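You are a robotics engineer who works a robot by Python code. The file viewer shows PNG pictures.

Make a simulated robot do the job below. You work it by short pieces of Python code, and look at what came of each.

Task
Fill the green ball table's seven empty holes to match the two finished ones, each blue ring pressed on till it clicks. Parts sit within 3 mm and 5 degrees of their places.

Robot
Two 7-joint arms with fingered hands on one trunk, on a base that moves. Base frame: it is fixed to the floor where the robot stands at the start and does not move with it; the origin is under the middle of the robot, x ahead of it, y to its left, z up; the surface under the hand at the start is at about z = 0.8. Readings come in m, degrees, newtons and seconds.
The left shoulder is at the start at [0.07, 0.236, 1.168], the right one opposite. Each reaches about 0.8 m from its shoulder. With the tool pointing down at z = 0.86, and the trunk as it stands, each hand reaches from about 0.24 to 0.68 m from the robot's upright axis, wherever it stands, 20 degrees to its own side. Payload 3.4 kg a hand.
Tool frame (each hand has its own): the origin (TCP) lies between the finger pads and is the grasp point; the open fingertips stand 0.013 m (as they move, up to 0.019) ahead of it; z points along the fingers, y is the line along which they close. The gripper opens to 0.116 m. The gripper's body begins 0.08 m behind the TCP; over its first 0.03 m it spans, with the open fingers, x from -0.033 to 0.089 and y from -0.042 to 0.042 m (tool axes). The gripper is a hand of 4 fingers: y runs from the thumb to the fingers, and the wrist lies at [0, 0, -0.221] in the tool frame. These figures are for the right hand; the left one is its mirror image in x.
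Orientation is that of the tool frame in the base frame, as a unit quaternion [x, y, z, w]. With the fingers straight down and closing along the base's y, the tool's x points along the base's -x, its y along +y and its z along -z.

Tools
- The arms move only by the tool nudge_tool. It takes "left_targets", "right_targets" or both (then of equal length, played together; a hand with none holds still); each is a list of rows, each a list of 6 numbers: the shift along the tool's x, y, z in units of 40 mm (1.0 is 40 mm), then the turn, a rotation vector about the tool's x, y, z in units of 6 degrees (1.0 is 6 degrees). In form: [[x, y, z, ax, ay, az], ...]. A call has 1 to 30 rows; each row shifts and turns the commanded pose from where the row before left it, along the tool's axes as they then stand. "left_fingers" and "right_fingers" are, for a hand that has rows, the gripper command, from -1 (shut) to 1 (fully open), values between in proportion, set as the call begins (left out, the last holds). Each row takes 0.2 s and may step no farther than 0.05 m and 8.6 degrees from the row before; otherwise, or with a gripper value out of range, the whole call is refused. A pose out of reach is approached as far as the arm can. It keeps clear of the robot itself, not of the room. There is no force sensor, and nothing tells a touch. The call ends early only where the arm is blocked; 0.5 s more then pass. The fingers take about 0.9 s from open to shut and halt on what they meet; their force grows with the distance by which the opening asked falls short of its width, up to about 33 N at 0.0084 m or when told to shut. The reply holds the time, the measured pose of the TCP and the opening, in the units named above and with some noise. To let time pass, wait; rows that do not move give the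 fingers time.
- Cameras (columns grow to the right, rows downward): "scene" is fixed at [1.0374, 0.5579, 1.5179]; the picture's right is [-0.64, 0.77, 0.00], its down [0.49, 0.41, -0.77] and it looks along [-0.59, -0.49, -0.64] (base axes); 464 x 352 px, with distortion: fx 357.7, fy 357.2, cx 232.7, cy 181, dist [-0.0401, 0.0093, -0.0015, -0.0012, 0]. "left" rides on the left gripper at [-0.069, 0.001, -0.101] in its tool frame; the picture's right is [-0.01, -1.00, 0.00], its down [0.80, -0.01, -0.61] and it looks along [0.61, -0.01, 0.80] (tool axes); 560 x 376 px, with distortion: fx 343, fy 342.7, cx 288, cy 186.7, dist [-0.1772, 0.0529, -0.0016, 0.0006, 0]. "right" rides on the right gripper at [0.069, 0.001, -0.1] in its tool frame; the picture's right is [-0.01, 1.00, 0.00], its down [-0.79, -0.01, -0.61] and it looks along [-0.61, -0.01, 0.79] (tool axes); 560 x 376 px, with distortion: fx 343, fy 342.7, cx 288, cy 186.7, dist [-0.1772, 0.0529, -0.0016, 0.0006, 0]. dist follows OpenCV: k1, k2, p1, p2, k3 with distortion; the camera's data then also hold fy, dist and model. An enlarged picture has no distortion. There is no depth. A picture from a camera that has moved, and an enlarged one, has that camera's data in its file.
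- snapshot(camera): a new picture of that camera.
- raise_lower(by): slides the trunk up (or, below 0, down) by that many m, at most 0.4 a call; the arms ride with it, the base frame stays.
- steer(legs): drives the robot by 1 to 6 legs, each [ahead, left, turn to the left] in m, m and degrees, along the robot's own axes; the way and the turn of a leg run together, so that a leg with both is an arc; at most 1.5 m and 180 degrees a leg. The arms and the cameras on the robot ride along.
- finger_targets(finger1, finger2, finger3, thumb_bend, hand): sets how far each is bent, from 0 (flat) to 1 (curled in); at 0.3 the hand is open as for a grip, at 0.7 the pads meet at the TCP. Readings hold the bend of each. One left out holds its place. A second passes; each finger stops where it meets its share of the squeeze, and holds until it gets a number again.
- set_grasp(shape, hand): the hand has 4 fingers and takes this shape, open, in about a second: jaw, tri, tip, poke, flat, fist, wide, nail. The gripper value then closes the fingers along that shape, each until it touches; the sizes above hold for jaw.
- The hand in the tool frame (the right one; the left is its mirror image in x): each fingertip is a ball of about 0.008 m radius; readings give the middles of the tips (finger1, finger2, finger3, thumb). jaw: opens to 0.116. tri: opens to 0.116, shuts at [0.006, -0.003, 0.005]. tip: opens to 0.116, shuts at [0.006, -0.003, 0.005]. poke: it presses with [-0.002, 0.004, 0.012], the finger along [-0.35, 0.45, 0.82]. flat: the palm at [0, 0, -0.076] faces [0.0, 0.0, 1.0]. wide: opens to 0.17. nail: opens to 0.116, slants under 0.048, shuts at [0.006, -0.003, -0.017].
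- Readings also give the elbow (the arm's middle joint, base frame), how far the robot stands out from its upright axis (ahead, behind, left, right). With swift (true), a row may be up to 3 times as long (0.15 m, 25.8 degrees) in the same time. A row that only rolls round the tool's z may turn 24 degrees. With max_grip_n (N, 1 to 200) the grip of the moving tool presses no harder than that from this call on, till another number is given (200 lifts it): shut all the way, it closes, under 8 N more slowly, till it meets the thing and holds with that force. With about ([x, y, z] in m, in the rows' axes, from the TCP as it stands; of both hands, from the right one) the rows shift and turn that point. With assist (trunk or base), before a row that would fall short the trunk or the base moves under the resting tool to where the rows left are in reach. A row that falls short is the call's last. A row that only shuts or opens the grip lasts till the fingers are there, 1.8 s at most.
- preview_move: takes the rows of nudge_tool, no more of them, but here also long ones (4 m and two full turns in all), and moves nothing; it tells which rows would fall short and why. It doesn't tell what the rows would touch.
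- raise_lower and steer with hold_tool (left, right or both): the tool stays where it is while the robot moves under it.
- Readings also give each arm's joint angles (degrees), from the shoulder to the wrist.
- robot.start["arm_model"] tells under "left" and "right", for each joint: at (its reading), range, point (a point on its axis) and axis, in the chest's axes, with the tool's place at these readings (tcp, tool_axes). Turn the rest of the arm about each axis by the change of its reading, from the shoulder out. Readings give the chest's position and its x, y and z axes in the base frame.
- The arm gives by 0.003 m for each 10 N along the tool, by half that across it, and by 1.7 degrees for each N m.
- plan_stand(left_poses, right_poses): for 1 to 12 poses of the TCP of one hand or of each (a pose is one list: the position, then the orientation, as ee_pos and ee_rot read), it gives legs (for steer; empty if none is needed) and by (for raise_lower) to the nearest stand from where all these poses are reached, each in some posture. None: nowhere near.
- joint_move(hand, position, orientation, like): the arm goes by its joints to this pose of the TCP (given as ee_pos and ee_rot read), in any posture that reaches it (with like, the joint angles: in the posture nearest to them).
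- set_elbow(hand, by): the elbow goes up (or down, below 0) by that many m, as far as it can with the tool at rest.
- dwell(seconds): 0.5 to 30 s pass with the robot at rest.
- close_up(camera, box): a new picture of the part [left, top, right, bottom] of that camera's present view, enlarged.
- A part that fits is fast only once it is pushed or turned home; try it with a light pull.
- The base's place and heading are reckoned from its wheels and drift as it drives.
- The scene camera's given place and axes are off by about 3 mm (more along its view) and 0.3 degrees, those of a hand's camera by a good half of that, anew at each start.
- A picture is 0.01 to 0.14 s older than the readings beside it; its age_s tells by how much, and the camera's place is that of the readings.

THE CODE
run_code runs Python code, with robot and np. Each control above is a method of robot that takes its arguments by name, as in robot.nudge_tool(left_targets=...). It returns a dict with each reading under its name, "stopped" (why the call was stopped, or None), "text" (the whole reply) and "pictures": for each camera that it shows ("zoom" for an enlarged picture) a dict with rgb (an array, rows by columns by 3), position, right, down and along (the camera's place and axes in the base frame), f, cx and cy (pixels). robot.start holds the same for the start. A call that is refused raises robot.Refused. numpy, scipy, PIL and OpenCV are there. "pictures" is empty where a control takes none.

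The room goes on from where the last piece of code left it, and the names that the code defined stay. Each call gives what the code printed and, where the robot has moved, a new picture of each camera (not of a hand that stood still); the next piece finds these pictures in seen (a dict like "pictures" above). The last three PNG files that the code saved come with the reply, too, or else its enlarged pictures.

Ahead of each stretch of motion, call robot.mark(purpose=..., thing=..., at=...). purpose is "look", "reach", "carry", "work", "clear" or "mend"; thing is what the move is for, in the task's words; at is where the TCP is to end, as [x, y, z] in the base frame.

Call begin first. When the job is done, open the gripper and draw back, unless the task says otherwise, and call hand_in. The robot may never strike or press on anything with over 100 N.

Request:
begin()

```text
The code runs in /workdir/runs/start0.
time: 0.0
left_ee_pos: [0.4951, 0.1595, 1.1426]
left_ee_rot: [0.0, 1.0, -0.001, 0.0]
left_grip_width: 0.1157
left_shape: jaw
left_bend: [0.3, 0.3, 0.3, 0.3]
left_fingertips: [[-0.0197, 0.0657, 0.0045], [0.0193, 0.0658, 0.0051], [0.0194, -0.0664, 0.0047], [-0.0192, -0.0659, 0.0053]]
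left_joint angles: [103.1, 32.9, -72.7, 82.9, -81.3, 115.2, -36.4]
left_elbow: [0.3068, 0.3615, 1.232]
right_ee_pos: [0.4977, -0.2089, 1.08]
right_ee_rot: [0.0, 1.0, 0.0, -0.001]
right_grip_width: 0.1158
right_shape: jaw
right_bend: [0.3, 0.3, 0.3, 0.3]
right_fingertips: [[0.0193, 0.066, 0.0052], [-0.0183, 0.0653, 0.0046], [-0.0195, -0.0659, 0.0054], [0.0192, -0.0666, 0.0047]]
right_joint angles: [87.9, 41.3, -63.3, 91.1, -91.3, 115.3, 139.1]
right_elbow: [0.2931, -0.3985, 1.1715]
trunk travel left (down, up): [-0.675, 0.265]
robot x, y, heading: [-0.001, 0.0, 0.3]
stands out: [0.59, 0.263, 0.435, 0.473]
chest position: [0.0033, 0.001, 1.169]
chest axes: [[1.0, 0.0, -0.0032], [0.0, 1.0, 0.0002], [0.0032, -0.0002, 1.0]]
at 0 s; pictures: scene, right, left
```

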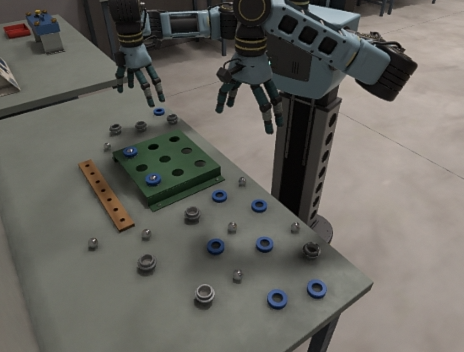

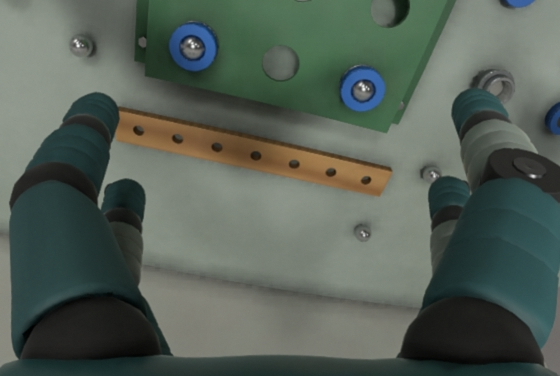

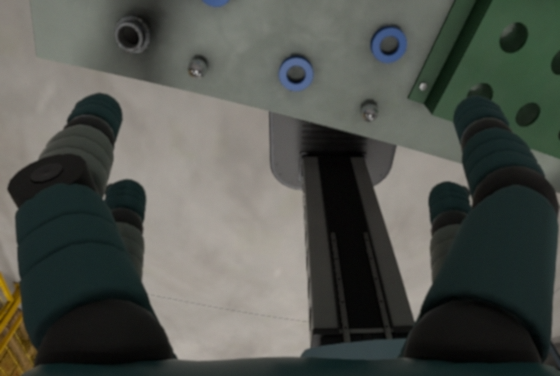

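```python
import numpy as np, cv2
from PIL import Image
print(robot.start.keys())
print(robot.start['arm_model'])
for k,v in robot.start['pictures'].items():
    print(k,{a:b for a,b in v.items() if a!='rgb'})
r=robot.close_up(camera='scene',box=[70,90,240,250])
print({a:b for a,b in r['pictures']['zoom'].items() if a!='rgb'}, r['pictures']['zoom']['rgb'].shape)
r=robot.close_up(camera='scene',box=[170,165,340,325])
r=robot.close_up(camera='scene',box=[110,135,175,195])
```

```text
dict_keys(['stopped', 'text', 'time', 'left_ee_pos', 'left_ee_rot', 'left_grip_width', 'left_shape', 'left_bend', 'left_fingertips', 'left_joint angles', 'left_elbow', 'right_ee_pos', 'right_ee_rot', 'right_grip_width', 'right_shape', 'right_bend', 'right_fingertips', 'right_joint angles', 'right_elbow', 'trunk travel left (down, up)', 'robot x, y, heading', 'stands out', 'chest position', 'chest axes', 'pictures', 'arm_model'])
{'left': {'at': [103.08, 32.95, -72.69, 82.9, -81.32, 115.25, -36.42], 'range': [[-66.0, 170.0], [-23.0, 147.0], [-147.0, 147.0], [2.0, 144.0], [-164.0, 164.0], [-115.0, 115.0], [-172.0, 172.0]], 'point': [[0.0662, 0.1694, 0.0003], [0.0662, 0.2363, 0.0003], [0.1333, 0.281, 0.016], [0.3022, 0.3621, 0.0646], [0.3758, 0.3098, 0.1103], [0.4862, 0.1596, 0.1989], [0.4865, 0.1596, 0.1439]], 'axis': [[0.0, -1.0, 0.0002], [-0.2294, 0.0002, 0.9733], [-0.8168, -0.5439, -0.1924], [0.3764, -0.2498, -0.8921], [-0.5348, 0.7277, -0.4294], [0.8046, 0.5938, 0.0041], [-0.0052, 0.0001, 1.0]], 'slides': [False, False, False, False, False, False, False], 'tcp': [0.4873, 0.1595, -0.0225], 'tool_axes': [[-1.0, -0.0001, -0.0052], [-0.0001, 1.0, -0.0001], [0.0052, -0.0001, -1.0]]}, 'right': {'at': [87.93, 41.34, -63.31, 91.1, -91.31, 115.26, 139.08], 'range': [[-66.0, 170.0], [-23.0, 147.0], [-147.0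, 147.0], [2.0, 144.0], [-164.0, 164.0], [-115.0, 115.0], [-172.0, 172.0]], 'point': [[0.0662, -0.1689, 0.0003], [0.0662, -0.2358, 0.0004], [0.1278, -0.29, -0.0017], [0.2888, -0.3973, 0.006], [0.368, -0.3495, 0.0472], [0.4897, -0.2084, 0.1359], [0.49, -0.2084, 0.0809]], 'axis': [[0.0, -1.0, 0.0002], [-0.0329, -0.0002, -0.9995], [0.7504, -0.6605, -0.0246], [-0.2672, -0.3371, 0.9028], [0.59, 0.6834, 0.4298], [-0.7556, 0.655, -0.0043], [0.0055, -0.0002, -1.0]], 'slides': [False, False, False, False, False, False, False], 'tcp': [0.4909, -0.2085, -0.0855], 'tool_axes': [[-1.0, 0.0, -0.0055], [0.0, 1.0, -0.0002], [0.0055, -0.0002, -1.0]]}}
scene {'position': array([1.0374, 0.5579, 1.5179]), 'right': array([-0.6363,  0.7714,  0.    ]), 'down': array([ 0.4943,  0.4077, -0.7678]), 'along': array([-0.5923, -0.4886, -0.6407]), 'f': 357.7, 'cx': 232.7, 'cy': 181.0, 'fy': 357.2, 'dist': array([-0.0401,  0.0093, -0.0015, -0.0012,  0.    ]), 'model': 'radial', 'age_s': 0.11}
right {'position': array([ 0.4298, -0.2095,  1.1798]), 'right': array([ 0.0104,  1.    , -0.0015]), 'down': array([ 0.795 , -0.0074,  0.6065]), 'along': array([ 0.6065, -0.0075, -0.7951]), 'f': 343.0, 'cx': 288.0, 'cy': 186.7, 'fy': 342.7, 'dist': array([-0.1772,  0.0529, -0.0016,  0.0006,  0.    ]), 'model': 'radial', 'age_s': 0.119}
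left {'position': array([0.5634, 0.1608, 1.2432]), 'right': array([ 0.009 , -1.    , -0.0014]), 'down': array([-0.7944, -0.008 ,  0.6073]), 'along': array([-0.6073, -0.0044, -0.7945]), 'f': 343.0, 'cx': 288.0, 'cy': 186.7, 'fy': 342.7, 'dist': array([-0.1772,  0.0529, -0.0016,  0.0006,  0.    ]), 'model': 'radial', 'age_s': 0.111}
{'position': array([1.0374, 0.5579, 1.5179]), 'right': array([-0.6363,  0.7714,  0.    ]), 'down': array([ 0.4943,  0.4077, -0.7678]), 'along': array([-0.5923, -0.4886, -0.6407]), 'f': 784.4, 'cx': 403.6, 'cy': 201.1, 'age_s': 0.11} (354, 464, 3)
at 0 s; pictures: 002_zoom.png, 003_zoom.png, 004_zoom.png
```

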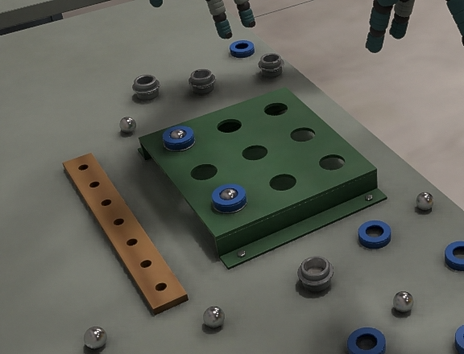

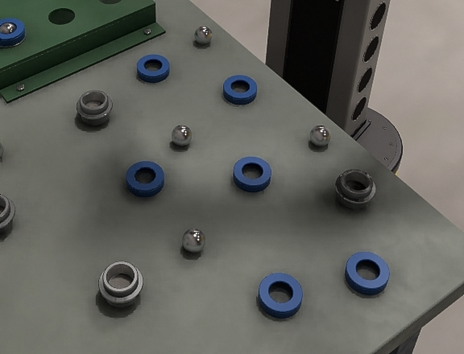

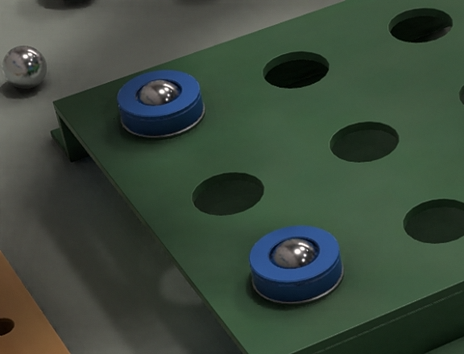

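```python
def zoom(cam,box,name=None,scale=2):
    r=robot.close_up(camera=cam,box=box); p=r['pictures']['zoom']
    if name:
        im=Image.fromarray(p['rgb']); im=im.resize((im.width*scale,im.height*scale),Image.LANCZOS); im.save(name)
    return p
z1=zoom('scene',[175,272,235,317],'a.png')
z2=zoom('scene',[100,105,185,145],'b.png')
z3=zoom('right',[150,5,240,85],'c.png')
```

```text
at 0 s; pictures: a.png, b.png, c.png
```

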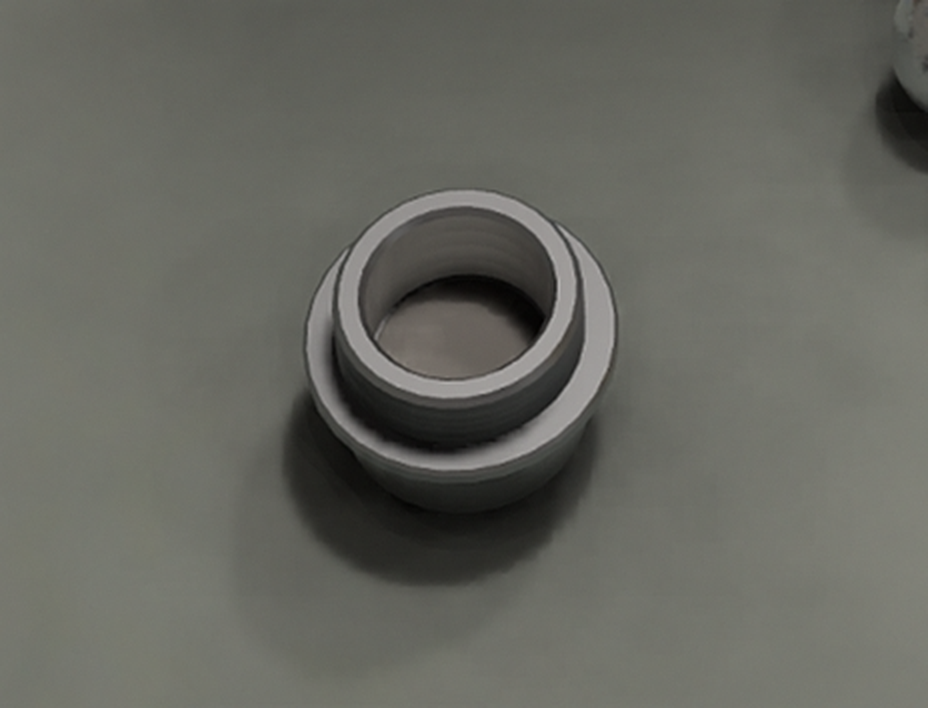

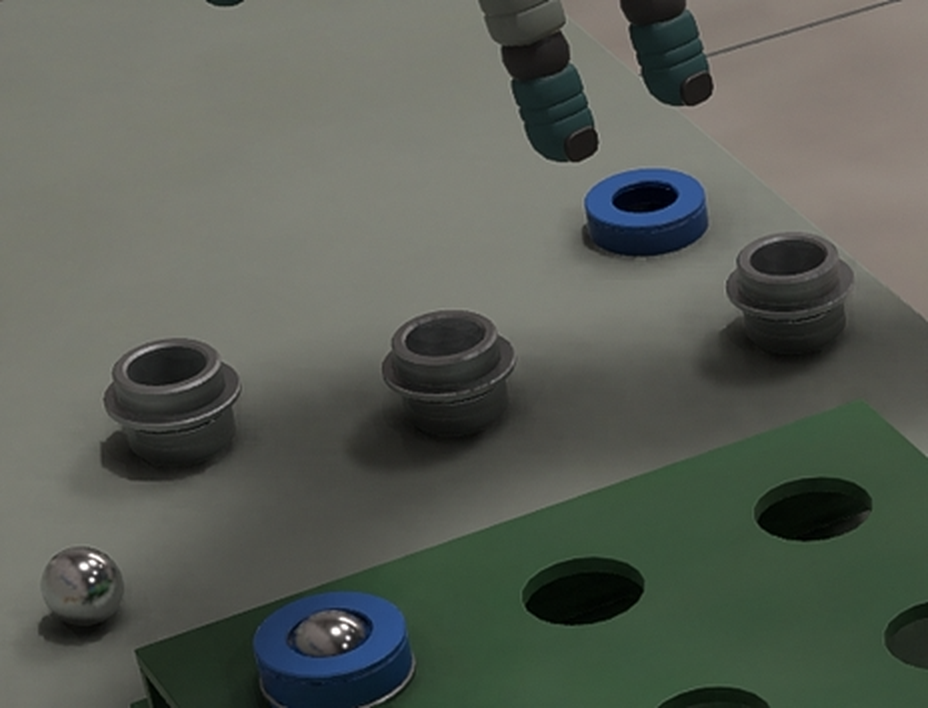

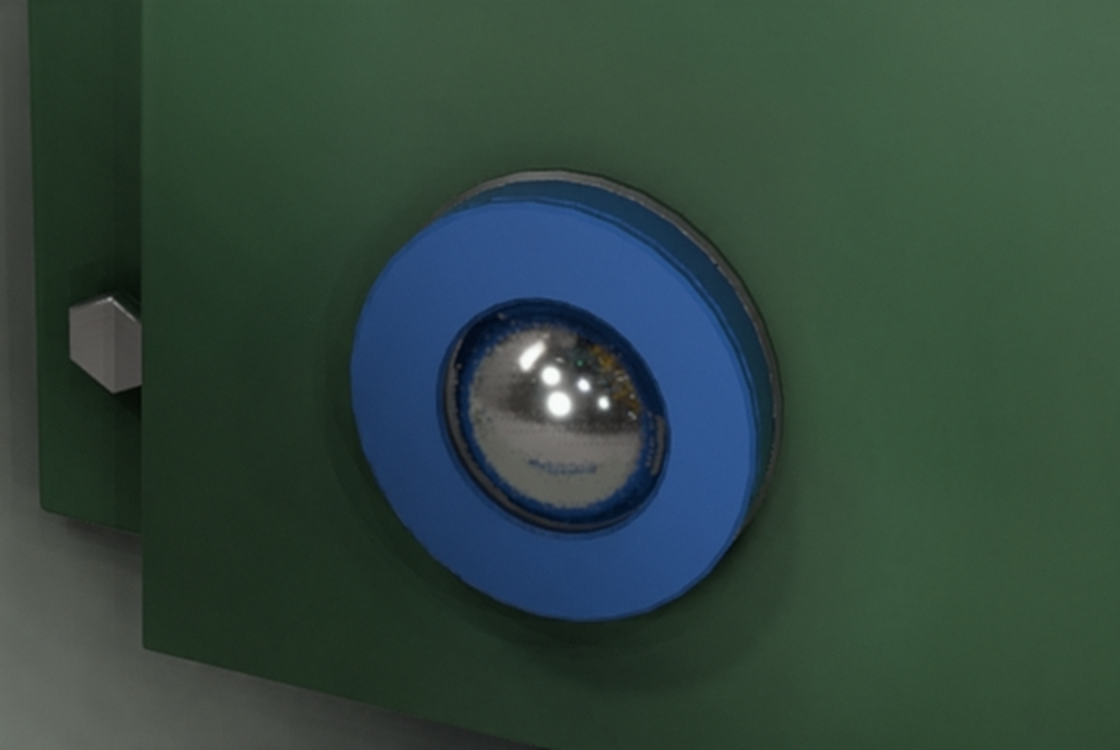

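```python
z4=zoom('right',[450,40,560,130],'a.png')
z5=zoom('left',[95,5,225,95],'b.png')
z6=zoom('left',[260,10,420,130],'c.png')
```

```text
at 0 s; pictures: a.png, b.png, c.png
```

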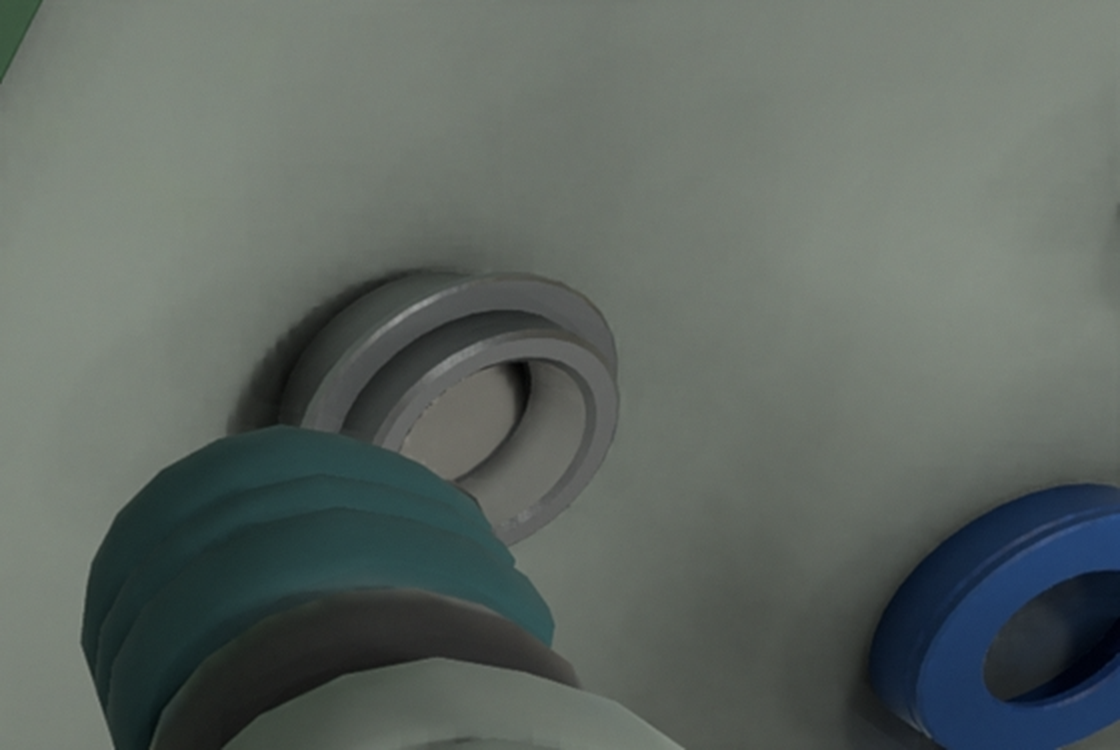

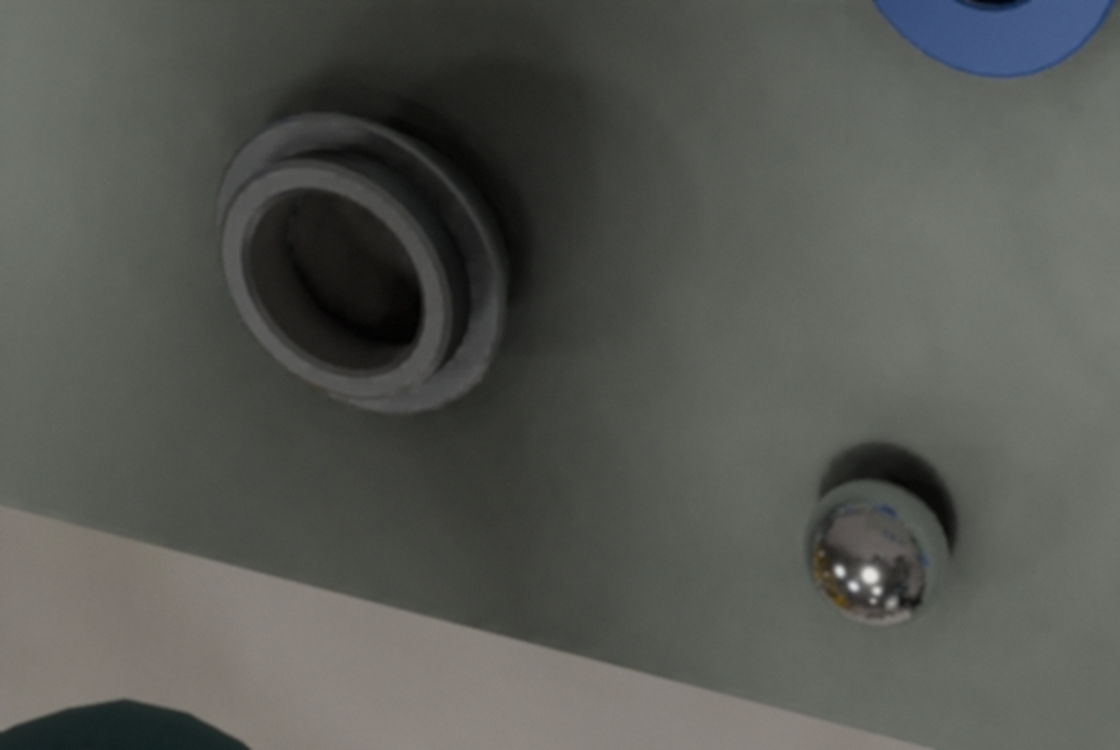

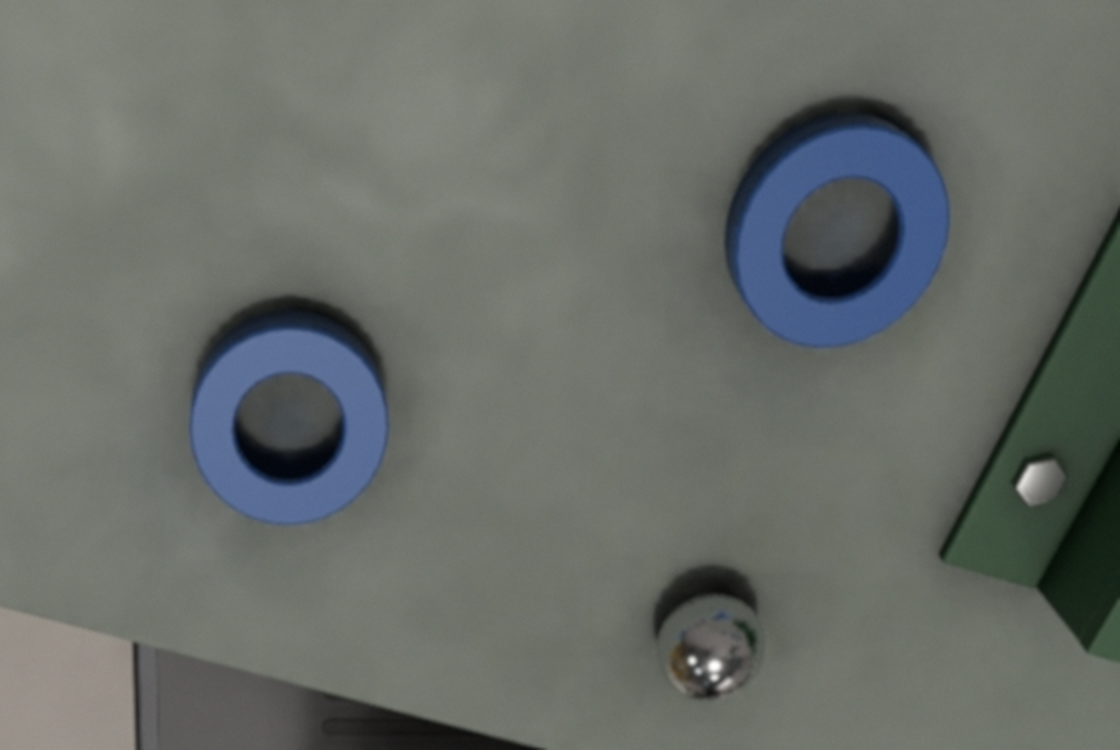

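```python
from scipy.spatial.transform import Rotation as Rot
from scipy.optimize import least_squares
from scipy import ndimage as ndi
np.set_printoptions(precision=4,suppress=True,linewidth=160)
def camR(p):
    R=np.array([p['right'],p['down'],p['along']],float)
    u,s,vt=np.linalg.svd(R); return u@vt
def ray(p,u,v):
    fy=p.get('fy',p['f'])
    if 'dist' in p:
        K=np.array([[p['f'],0,p['cx']],[0,fy,p['cy']],[0,0,1]])
        x,y=cv2.undistortPointsIter(np.array([[[u,v]]],float),K,np.array(p['dist']),None,None,(3,50,1e-9))[0,0]
    else: x,y=(u-p['cx'])/p['f'],(v-p['cy'])/fy
    d=camR(p).T@np.array([x,y,1]); return np.array(p['position']),d/np.linalg.norm(d)
def proj(p,P):
    P=np.atleast_2d(P); c=(P-np.array(p['position']))@camR(p).T
    x,y=c[:,0]/c[:,2],c[:,1]/c[:,2]
    if 'dist' in p:
        k1,k2,p1,p2,k3=p['dist']; r2=x*x+y*y; s=1+k1*r2+k2*r2**2+k3*r2**3
        x,y=x*s+2*p1*x*y+p2*(r2+2*x*x), y*s+p1*(r2+2*y*y)+2*p2*x*y
    return np.stack([x*p['f']+p['cx'],y*p.get('fy',p['f'])+p['cy']],1)
def onz(p,u,v,z):
    o,d=ray(p,u,v); return o+d*(z-o[2])/d[2]
def tri(*obs):
    A=np.zeros((3,3));b=np.zeros(3);rs=[ray(*o) for o in obs]
    for o,d in rs:
        M=np.eye(3)-np.outer(d,d);A+=M;b+=M@o
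    P=np.linalg.solve(A,b)
    return P,[np.linalg.norm(np.cross(P-o,d)) for o,d in rs]
S0=robot.start['pictures']['scene'];R0=robot.start['pictures']['right'];L0=robot.start['pictures']['left']
print('fin ring A',tri((S0,130,151),(R0,191,47)))
print('fin ring B',tri((S0,153,179),(R0,363,90)))
print('hole',tri((S0,141,167),(R0,280,63)))
print('ball',tri((S0,108,147),(R0,82,45)))
print('ball',tri((S0,147,234),(R0,430,174)))
print('ball',tri((S0,94,242),(R0,362,232)))
print('ball L',tri((S0,242,181),(L0,370,112)))
print('ball L',tri((S0,295,227),(L0,197,67)))
print('ring L',tri((S0,259,203),(L0,296,75)))
print('ring L',tri((S0,219,195),(L0,389,45)))
def ortho(p,x0,x1,y0,y1,z,res=0.0005):
    # rows: x from x1 (top) down to x0 ; cols: y from y1 (left) to y0
    xs=np.arange(x1,x0,-res);ys=np.arange(y1,y0,-res)
    X,Y=np.meshgrid(xs,ys,indexing='ij')
    uv=proj(p,np.stack([X.ravel(),Y.ravel(),np.full(X.size,z)],1)).astype(np.float32)
    return cv2.remap(p['rgb'],uv[:,0].reshape(X.shape),uv[:,1].reshape(X.shape),cv2.INTER_CUBIC)
zs=zoom('scene',[60,90,350,320])
Image.fromarray(ortho(zs,0.2,0.85,-0.5,0.55,0.81,0.001)).save('a.png')
```

```text
fin ring A (array([ 0.514 , -0.3046,  0.8495]), [np.float64(0.0013403945713467303), np.float64(0.0013403945713466247)])
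fin ring B (array([ 0.5605, -0.1365,  0.8497]), [np.float64(0.0019061411461349105), np.float64(0.0019061411461348808)])
hole (array([ 0.537 , -0.2211,  0.8384]), [np.float64(0.0029955688438523514), np.float64(0.002995568843852383)])
ball (array([ 0.5137, -0.4432,  0.805 ]), [np.float64(0.00042008002572953783), np.float64(0.0004200800257293767)])
ball (array([ 0.6935, -0.0188,  0.8079]), [np.float64(0.00016835453780249092), np.float64(0.00016835453780258413)])
ball (array([ 0.8002, -0.1009,  0.81  ]), [np.float64(4.4664878335071014e-05), np.float64(4.46648783350575e-05)])
ball L (array([0.3679, 0.0459, 0.8156]), [np.float64(0.0025651383065993477), np.float64(0.0025651383065993442)])
ball L (array([0.4297, 0.2739, 0.8177]), [np.float64(0.0023008188703160823), np.float64(0.0023008188703160922)])
ring L (array([0.4203, 0.1484, 0.8229]), [np.float64(0.002474641466823481), np.float64(0.0024746414668235387)])
ring L (array([0.4589, 0.0325, 0.8126]), [np.float64(0.0031430816333491377), np.float64(0.003143081633349055)])
at 0 s; pictures: a.png
```

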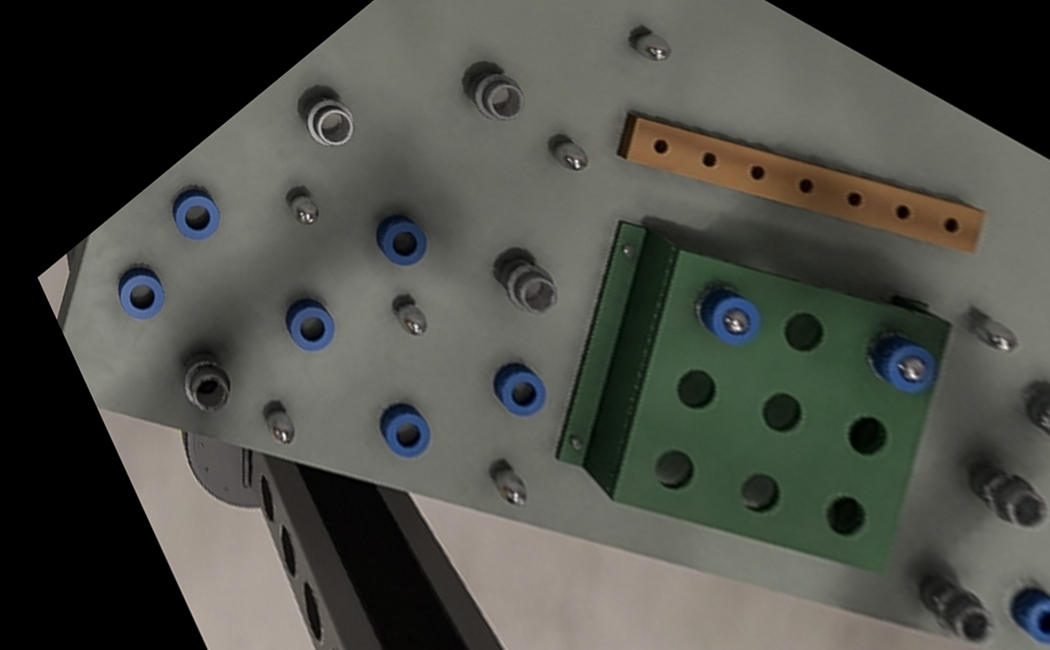

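```python
def circ(c,r,n=72,a0=0,a1=2*np.pi):
    a=np.linspace(a0,a1,n,endpoint=False)
    return np.stack([c[0]+r*np.cos(a),c[1]+r*np.sin(a),np.full(n,c[2])],1)
def zoom_at(cam,P,half,pic=None):
    if pic is None: pic=robot.snapshot(camera=cam)['pictures'][cam]
    u,v=proj(pic,P)[0]; H,W=pic['rgb'].shape[:2]
    hw=half; hh=half*H/W
    l=min(max(u-hw,0),W-2*hw); t=min(max(v-hh,0),H-2*hh)
    return robot.close_up(camera=cam,box=[int(round(l)),int(round(t)),int(round(l+2*hw)),int(round(t+2*hh))])['pictures']['zoom']
def overlay(p,curves,name=None,scale=2,gain=1.0,crop=None):
    im=np.clip(p['rgb'].astype(float)*gain,0,255).astype(np.uint8)
    im=cv2.resize(im,None,fx=scale,fy=scale,interpolation=cv2.INTER_CUBIC)
    cols=[(255,0,0),(255,255,0),(0,255,0),(255,0,255),(0,255,255),(255,128,0)]
    for i,c in enumerate(curves):
        uv=(proj(p,c)+0.5)*scale-0.5
        for q in uv:
            if np.all(np.abs(q)<1e4): cv2.circle(im,(int(round(q[0]*16)),int(round(q[1]*16))),14,cols[i%6],-1,cv2.LINE_AA,4)
    if name: Image.fromarray(im).save(name)
    return im
# z1 picture (scene, cup) measured at 2x
def m2(p,u,v,z,s=2): return onz(p,(u+.5)/s-.5,(v+.5)/s-.5,z)
for z in (0.825,0.83):
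    a,b,c,d=m2(z1,336,292,z),m2(z1,579,292,z),m2(z1,458,189,z),m2(z1,458,398,z)
    print('neck',np.linalg.norm(a-b),np.linalg.norm(c-d),(c+d)/2)
a,b=m2(z1,359,292,.828),m2(z1,557,292,.828);print('bore',np.linalg.norm(a-b))
a,b=m2(z1,305,338,.818),m2(z1,617,338,.818);print('flange',np.linalg.norm(a-b))
C=m2(z1,458,292,0.828)
overlay(z1,[circ(C,.0163),circ(C,.0133),circ(C-[0,0,.01],.0212),circ(C-[0,0,.028],.017)],'a.png')
zh=zoom('right',[235,25,325,85],'b.png')
zb=zoom('scene',[120,140,180,186],'c.png')
```

```text
neck 0.03495237427618505 0.03431486831236523 [0.7298 0.2232 0.825 ]
neck 0.034700156248502936 0.034067250558631794 [0.732  0.2256 0.83  ]
bore 0.028356405681015023
flange 0.04500056451901409
at 0 s; pictures: a.png, b.png, c.png
```

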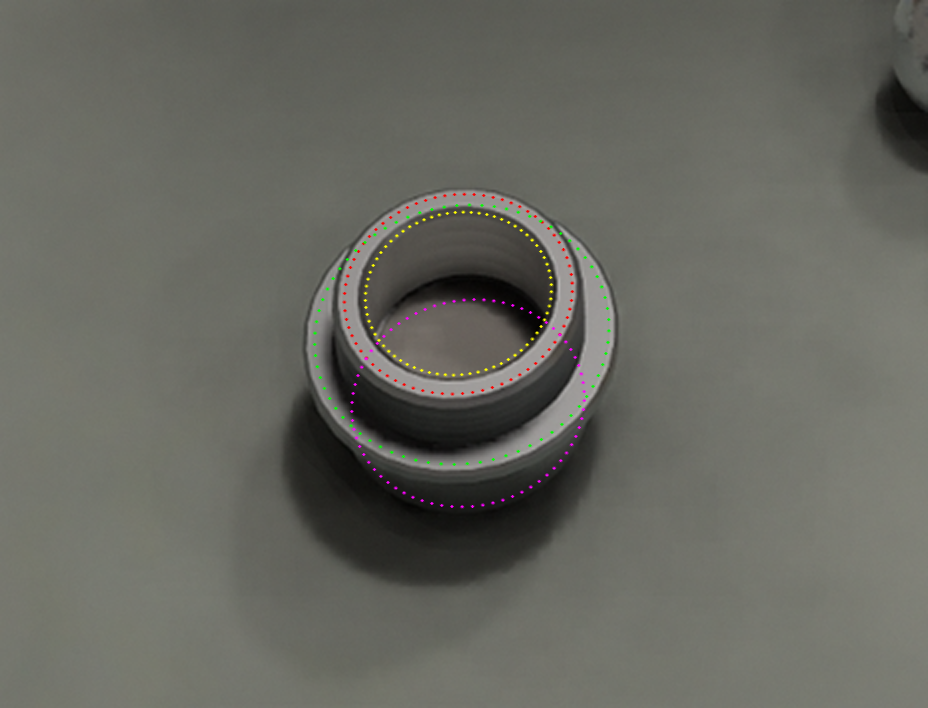

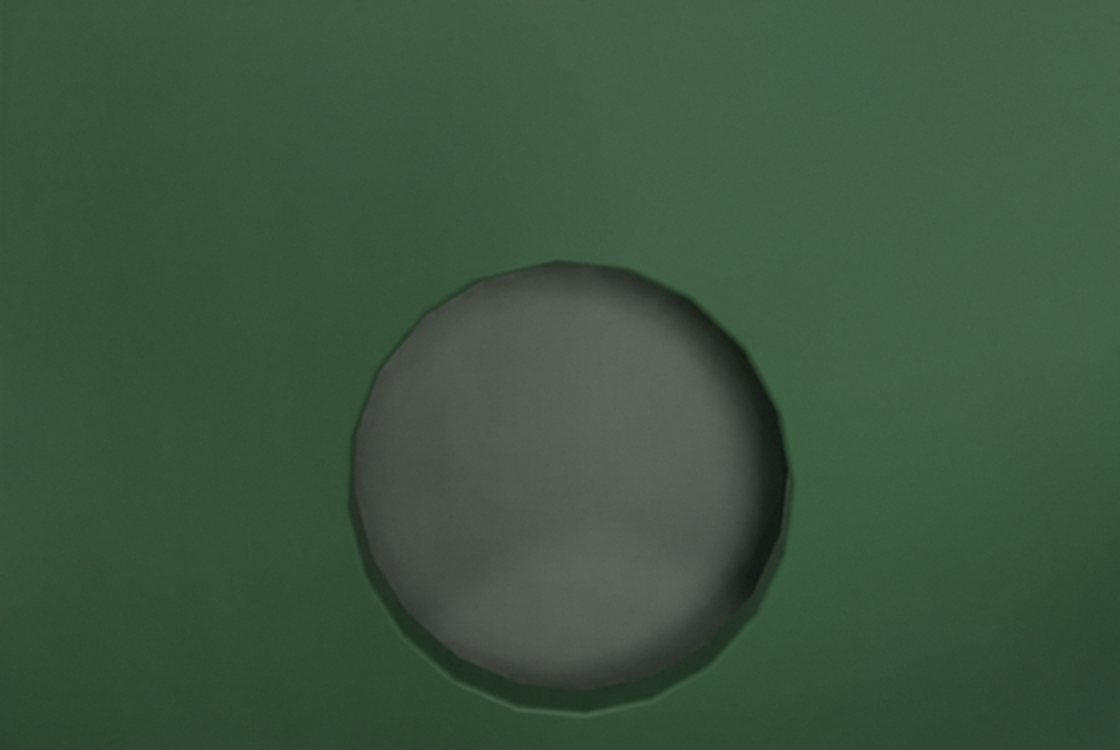

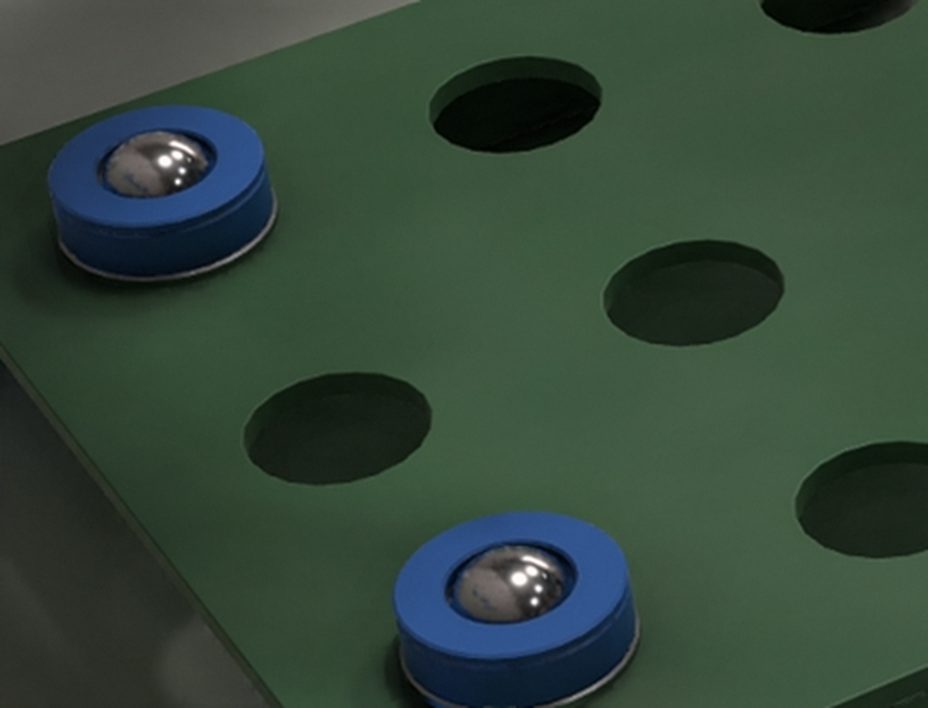

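```python
def edge_pts(p,pts3,c3,search,sig=1.0,pol=0,chan=None):
    img=p['rgb'].astype(np.float32)
    img=np.sqrt(img+4)*12
    if chan is not None: img=(img@np.array(chan,np.float32))[...,None]
    img=ndi.gaussian_filter(img,(sig,sig,0))
    uv=proj(p,pts3); uv2=proj(p,pts3+ (pts3-c3)*0.02)
    # normal from tangent
    n3=np.cross(pts3-c3,[0,0,1.]); t=proj(p,pts3+n3*0.01)-uv; t/=np.linalg.norm(t,axis=1)[:,None]
    n=np.stack([t[:,1],-t[:,0]],1); n*=np.sign(((uv2-uv)*n).sum(1))[:,None]
    s=np.arange(-search,search+.01,0.25)
    Q=uv[:,None,:]+s[None,:,None]*n[:,None,:]
    H,W=img.shape[:2]
    ok=(Q[...,0].min(1)>1)&(Q[...,0].max(1)<W-2)&(Q[...,1].min(1)>1)&(Q[...,1].max(1)<H-2)
    prof=np.stack([ndi.map_coordinates(img[...,k],[Q[...,1],Q[...,0]],order=3,mode='nearest') for k in range(img.shape[2])],-1)
    g=np.gradient(prof,axis=1)*4
    G=np.linalg.norm(g,axis=2) if pol==0 else pol*g.mean(2)
    G=G*np.exp(-0.5*(s/(search*1.2))**2)[None]
    i=G.argmax(1); w=G.max(1)
    ok&=(i>0)&(i<len(s)-1)&(w>0.8)
    return (uv+s[i][:,None]*n)[ok],w[ok]
def backz(p,uv,z):
    uv=np.asarray(uv,float)
    if 'dist' in p: return np.array([onz(p,u,v,z) for u,v in uv])
    d=np.stack([(uv[:,0]-p['cx'])/p['f'],(uv[:,1]-p['cy'])/p['f'],np.ones(len(uv))],1)@camR(p)
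    o=np.array(p['position']); return o+d*((z-o[2])/d[:,2])[:,None]
def fit_circles(p,c,specs,searches=(10,6,4,3),free_r=False,sig=1.0):
    # specs: list of dict(r,dz,pol,chan,a0,a1)
    c=np.array(c,float); rs=np.array([s['r'] for s in specs],float)
    for se in searches:
        E=[]
        for s,r in zip(specs,rs):
            cc=c+[0,0,s.get('dz',0)]
            uv,w=edge_pts(p,circ(cc,r,s.get('n',90),s.get('a0',0),s.get('a1',2*np.pi)),cc,se,sig,s.get('pol',0),s.get('chan'))
            E.append(backz(p,uv,cc[2])[:,:2] if len(uv) else np.zeros((0,2)))
        def res(x):
            rr=x[2:] if free_r else rs
            return np.concatenate([np.linalg.norm(e-x[:2],axis=1)-r for e,r in zip(E,rr)])*1000
        x0=np.r_[c[:2],rs] if free_r else c[:2]
        o=least_squares(res,x0,loss='cauchy',f_scale=0.15,x_scale=1e-3)
        c[:2]=o.x[:2]
        if free_r: rs=o.x[2:]
    r=res(o.x)
    return c,rs,(round(float(np.median(np.abs(r))),3),int((np.abs(r)<0.3).sum()),len(r))
def tile(ims,cols,name):
    h=max(i.shape[0] for i in ims);w=max(i.shape[1] for i in ims)
    rows=(len(ims)+cols-1)//cols; T=np.zeros((rows*h,cols*w,3),np.uint8)
    for k,i in enumerate(ims): T[k//cols*h:k//cols*h+i.shape[0],k%cols*w:k%cols*w+i.shape[1]]=i
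    Image.fromarray(T).save(name)
def cropov(p,c,curves,half=0.035,size=300,gain=1.3):
    uv=proj(p,c)[0]; d=np.linalg.norm(np.array(c)-p['position']); hp=half/d*p['f']
    sc=size/(2*hp)
    M=np.array([[sc,0,size/2-sc*uv[0]],[0,sc,size/2-sc*uv[1]]])
    im=cv2.warpAffine(np.clip(p['rgb']*gain,0,255).astype(np.uint8),M,(size,size),flags=cv2.INTER_CUBIC)
    cols=[(255,0,0),(255,255,0),(0,255,0),(255,0,255),(0,255,255),(255,128,0)]
    for i,cv_ in enumerate(curves):
        for q in proj(p,cv_):
            q=M@np.r_[q,1]
            if np.all(np.abs(q)<1e4): cv2.circle(im,(int(round(q[0]*16)),int(round(q[1]*16))),12,cols[i%6],-1,cv2.LINE_AA,4)
    return im
ZP=0.836
hpx={'h01':(141.4,167.2),'h10':(176.8,171.3),'h11':(165,158.5),'h12':(153,145.7),'h20':(200,163),'h21':(186.6,150.6),'h22':(174,139)}
HS={};ims=[]
for k,(u,v) in hpx.items():
    c=onz(S0,u,v,ZP); p=zoom_at('scene',c,36,S0)
    c,rs,q=fit_circles(p,c,[dict(r=0.0185,pol=1)],searches=(14,10,6,4),free_r=True)
    HS[k]=(c,rs,p);print(k,c,rs,q); ims.append(cropov(p,c,[circ(c,rs[0],40)]))
tile(ims,4,'a.png')
```

```text
h01 [ 0.5378 -0.2222  0.836 ] [0.0186] (0.004, 90, 90)
h10 [ 0.4828 -0.1189  0.836 ] [0.0187] (0.003, 90, 90)
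h11 [ 0.4604 -0.2012  0.836 ] [0.0187] (0.002, 90, 90)
h12 [ 0.438  -0.2835  0.836 ] [0.0186] (0.008, 90, 90)
h20 [ 0.4052 -0.0978  0.836 ] [0.0187] (0.004, 84, 86)
h21 [ 0.3827 -0.1802  0.836 ] [0.0187] (0.004, 84, 86)
h22 [ 0.3606 -0.2624  0.836 ] [0.0186] (0.119, 85, 89)
at 0 s; pictures: a.png
```

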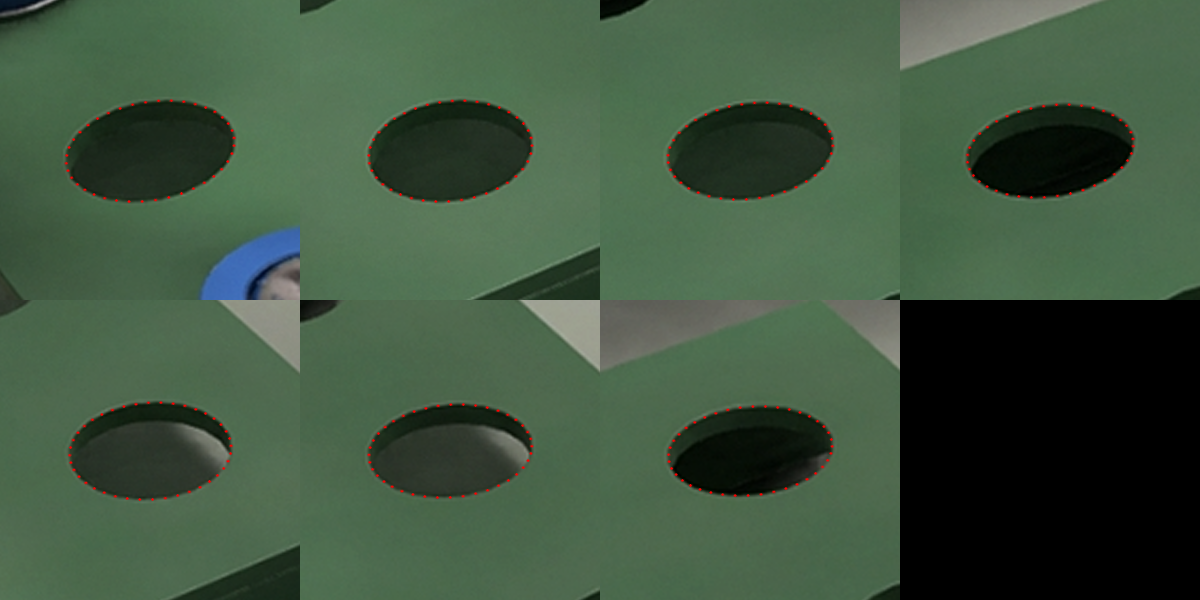

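```python
def edge_pts(p,pts3,c3,search,sig=1.0,pol=0,chan=None,axis=(0,0,1.)):
    img=p['rgb'].astype(np.float32)
    if chan is not None: img=(img@np.array(chan,np.float32))[...,None]
    else: img=np.sqrt(img+4)*12
    img=ndi.gaussian_filter(img,(sig,sig,0))
    uv=proj(p,pts3); uv2=proj(p,pts3+ (pts3-c3)*0.02)
    n3=np.cross(pts3-c3,axis); t=proj(p,pts3+n3*0.01)-uv; t/=np.linalg.norm(t,axis=1)[:,None]
    n=np.stack([t[:,1],-t[:,0]],1); n*=np.sign(((uv2-uv)*n).sum(1))[:,None]
    s=np.arange(-search,search+.01,0.25)
    Q=uv[:,None,:]+s[None,:,None]*n[:,None,:]
    H,W=img.shape[:2]
    ok=(Q[...,0].min(1)>1)&(Q[...,0].max(1)<W-2)&(Q[...,1].min(1)>1)&(Q[...,1].max(1)<H-2)
    prof=np.stack([ndi.map_coordinates(img[...,k],[Q[...,1],Q[...,0]],order=3,mode='nearest') for k in range(img.shape[2])],-1)
    g=np.gradient(prof,axis=1)*4
    G=np.linalg.norm(g,axis=2) if pol==0 else pol*g.mean(2)
    i=(G*np.exp(-0.5*(s/(search*1.2))**2)[None]).argmax(1); ar=np.arange(len(i)); w=G[ar,i]
    ok&=(i>0)&(i<len(s)-1)&(w>0.8)
    i=np.clip(i,1,len(s)-2); a,b,c=G[ar,i-1],G[ar,i],G[ar,i+1]
    den=a-2*b+c; off=np.clip(np.where(den<-1e-6,0.5*(a-c)/np.minimum(den,-1e-6),0),-2,2)*0.25
    return (uv+(s[i]+off)[:,None]*n)[ok],w[ok]
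def fit_ball(p,c,r,searches=(10,6,4,3),free_r=False):
    c=np.array(c,float); o=np.array(p['position'])
    for se in searches:
        d=c-o; D=np.linalg.norm(d); d/=D; e1=np.cross(d,[0,0,1.]); e1/=np.linalg.norm(e1); e2=np.cross(d,e1)
        a=np.linspace(0,2*np.pi,90,endpoint=False); rr=r*D/np.sqrt(D*D-r*r)
        pts=c+rr*(np.cos(a)[:,None]*e1+np.sin(a)[:,None]*e2)
        uv,w=edge_pts(p,pts,c,se,1.0,0,None,axis=d)
        ds=np.array([ray(p,u,v)[1] for u,v in uv])
        def res(x):
            return (np.linalg.norm(np.cross(np.r_[x[:2],c[2]]-o,ds),axis=1)-(x[2] if free_r else r))*1000
        ot=least_squares(res,np.r_[c[:2],r] if free_r else c[:2],loss='cauchy',f_scale=0.15,x_scale=1e-3)
        c[:2]=ot.x[:2]
        if free_r: r=ot.x[2]
    rs=res(ot.x)
    return c,r,(round(float(np.median(np.abs(rs))),3),int((np.abs(rs)<0.3).sum()),len(rs))
def ballcurve(p,c,r,n=36):
    o=np.array(p['position']);d=c-o; D=np.linalg.norm(d); d/=D; e1=np.cross(d,[0,0,1.]); e1/=np.linalg.norm(e1); e2=np.cross(d,e1)
    a=np.linspace(0,2*np.pi,n,endpoint=False)
    return c+r*D/np.sqrt(D*D-r*r)*(np.cos(a)[:,None]*e1+np.sin(a)[:,None]*e2)
for k in HS:
    c,rs,q=fit_circles(HS[k][2],HS[k][0],[dict(r=0.0185,pol=1)],searches=(4,4),free_r=True); HS[k]=(c,rs,HS[k][2]); print(k,c,rs,q)
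BL=(-1,0,1)
rpx={'r0':(159,110.5),'r1':(219,195),'r2':(259.5,204),'r3':(216,245),'r4':(264.5,243),'r5':(277.5,297),'r6':(316.5,287.5),'fA':(130,151),'fB':(153,179)}
RS={};ims=[]
for k,(u,v) in rpx.items():
    c=onz(S0,u,v,0.851 if k[0]=='f' else 0.812); p=zoom_at('scene',c,36,S0)
    c,rs,q=fit_circles(p,c,[dict(r=0.022,pol=-1,chan=(-.3,0,1)),dict(r=0.012,pol=1,chan=(-.3,0,1))],searches=(10,8,6,4),free_r=True)
    RS[k]=(c,rs,p);print(k,c,rs,q); ims.append(cropov(p,c,[circ(c,rs[0],40),circ(c,rs[1],30),circ(c-[0,0,.012],rs[0],40)]))
tile(ims,5,'a.png')
cpx={'c0':(115,126),'c1':(141,124),'c2':(172,117),'c3':(192,211),'c4':(147,259.5),'c5':(204.5,290.5),'c6':(312,247)}
CS={};ims=[]
for k,(u,v) in cpx.items():
    c=onz(S0,u,v,0.828); p=zoom_at('scene',c,36,S0)
    c,rs,q=fit_circles(p,c,[dict(r=0.0142,pol=1)],searches=(8,6,4))
    c,rs,q=fit_circles(p,c,[dict(r=0.0142,pol=1),dict(r=0.0172,pol=-1)],searches=(3,2),free_r=True)
    CS[k]=(c,rs,p);print(k,c,rs,q); ims.append(cropov(p,c,[circ(c,rs[0],30),circ(c,rs[1],30),circ(c-[0,0,.01],.0225,40),circ(c-[0,0,.028],.0175,40)]))
tile(ims,4,'b.png')
bpx={'b0':(108,147),'b1':(94,242.5),'b2':(147,234),'b3':(242.5,181),'b4':(232.5,227),'b5':(295,227),'b6':(237.5,275)}
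BS={};ims=[]
for k,(u,v) in bpx.items():
    c=onz(S0,u,v,0.8125); p=zoom_at('scene',c,36,S0)
    c,r,q=fit_ball(p,c,0.0125,free_r=True)
    BS[k]=(c,r,p);print(k,c,r,q); ims.append(cropov(p,c,[ballcurve(p,c,r)]))
tile(ims,4,'c.png')
```

```text
h01 [ 0.5378 -0.2222  0.836 ] [0.0186] (0.068, 90, 90)
h10 [ 0.4828 -0.1189  0.836 ] [0.0187] (0.057, 90, 90)
h11 [ 0.4604 -0.2011  0.836 ] [0.0187] (0.047, 90, 90)
h12 [ 0.4381 -0.2835  0.836 ] [0.0186] (0.071, 90, 90)
h20 [ 0.4052 -0.0979  0.836 ] [0.0187] (0.074, 84, 86)
h21 [ 0.3827 -0.1802  0.836 ] [0.0187] (0.059, 84, 86)
h22 [ 0.3606 -0.2624  0.836 ] [0.0186] (0.095, 82, 89)
r0 [ 0.2306 -0.4946  0.812 ] [0.0222 0.012 ] (0.149, 123, 180)
r1 [0.4583 0.0293 0.812 ] [0.022  0.0123] (0.092, 153, 180)
r2 [0.4175 0.1444 0.812 ] [0.0218 0.0122] (0.111, 163, 180)
r3 [0.6086 0.1483 0.812 ] [0.0217 0.012 ] (0.129, 131, 180)
r4 [0.5234 0.2398 0.812 ] [0.0216 0.0123] (0.125, 144, 180)
r5 [0.6342 0.3544 0.812 ] [0.0218 0.0124] (0.135, 150, 180)
r6 [0.5551 0.4093 0.812 ] [0.0216 0.0125] (0.077, 154, 180)
fA [ 0.5143 -0.3064  0.851 ] [0.0222 0.0125] (0.125, 152, 180)
fB [ 0.5593 -0.1411  0.851 ] [0.0222 0.0125] (0.087, 159, 180)
c0 [ 0.4318 -0.5067  0.828 ] [0.0131 0.0164] (0.267, 80, 155)
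c1 [ 0.3592 -0.4491  0.828 ] [0.0131 0.0183] (0.128, 90, 129)
c2 [ 0.2463 -0.3972  0.828 ] [0.0135 0.0171] (0.371, 70, 153)
c3 [0.5672 0.0262 0.828 ] [0.0143 0.0169] (0.054, 115, 129)
c4 [0.7559 0.0579 0.828 ] [0.0143 0.0169] (0.065, 152, 161)
c5 [0.7312 0.2246 0.828 ] [0.0143 0.017 ] (0.03, 180, 180)
c6 [0.4716 0.3465 0.828 ] [0.014  0.0165] (0.139, 84, 105)
b0 [ 0.5219 -0.4344  0.8125] 0.014106377989658967 (0.691, 27, 78)
b1 [ 0.8042 -0.0993  0.8125] 0.012330366899994961 (0.14, 60, 88)
b2 [ 0.6956 -0.0175  0.8125] 0.012358155161057384 (0.164, 57, 89)
b3 [0.3663 0.0425 0.8125] 0.012488541201405185 (0.22, 55, 89)
b4 [0.533  0.1409 0.8125] 0.012441751077346004 (0.172, 62, 89)
b5 [0.4263 0.2708 0.8125] 0.011683607494867975 (0.35, 40, 83)
b6 [0.6444 0.2487 0.8125] 0.010714035163301484 (0.259, 43, 79)
at 0 s; pictures: a.png, b.png, c.png
```

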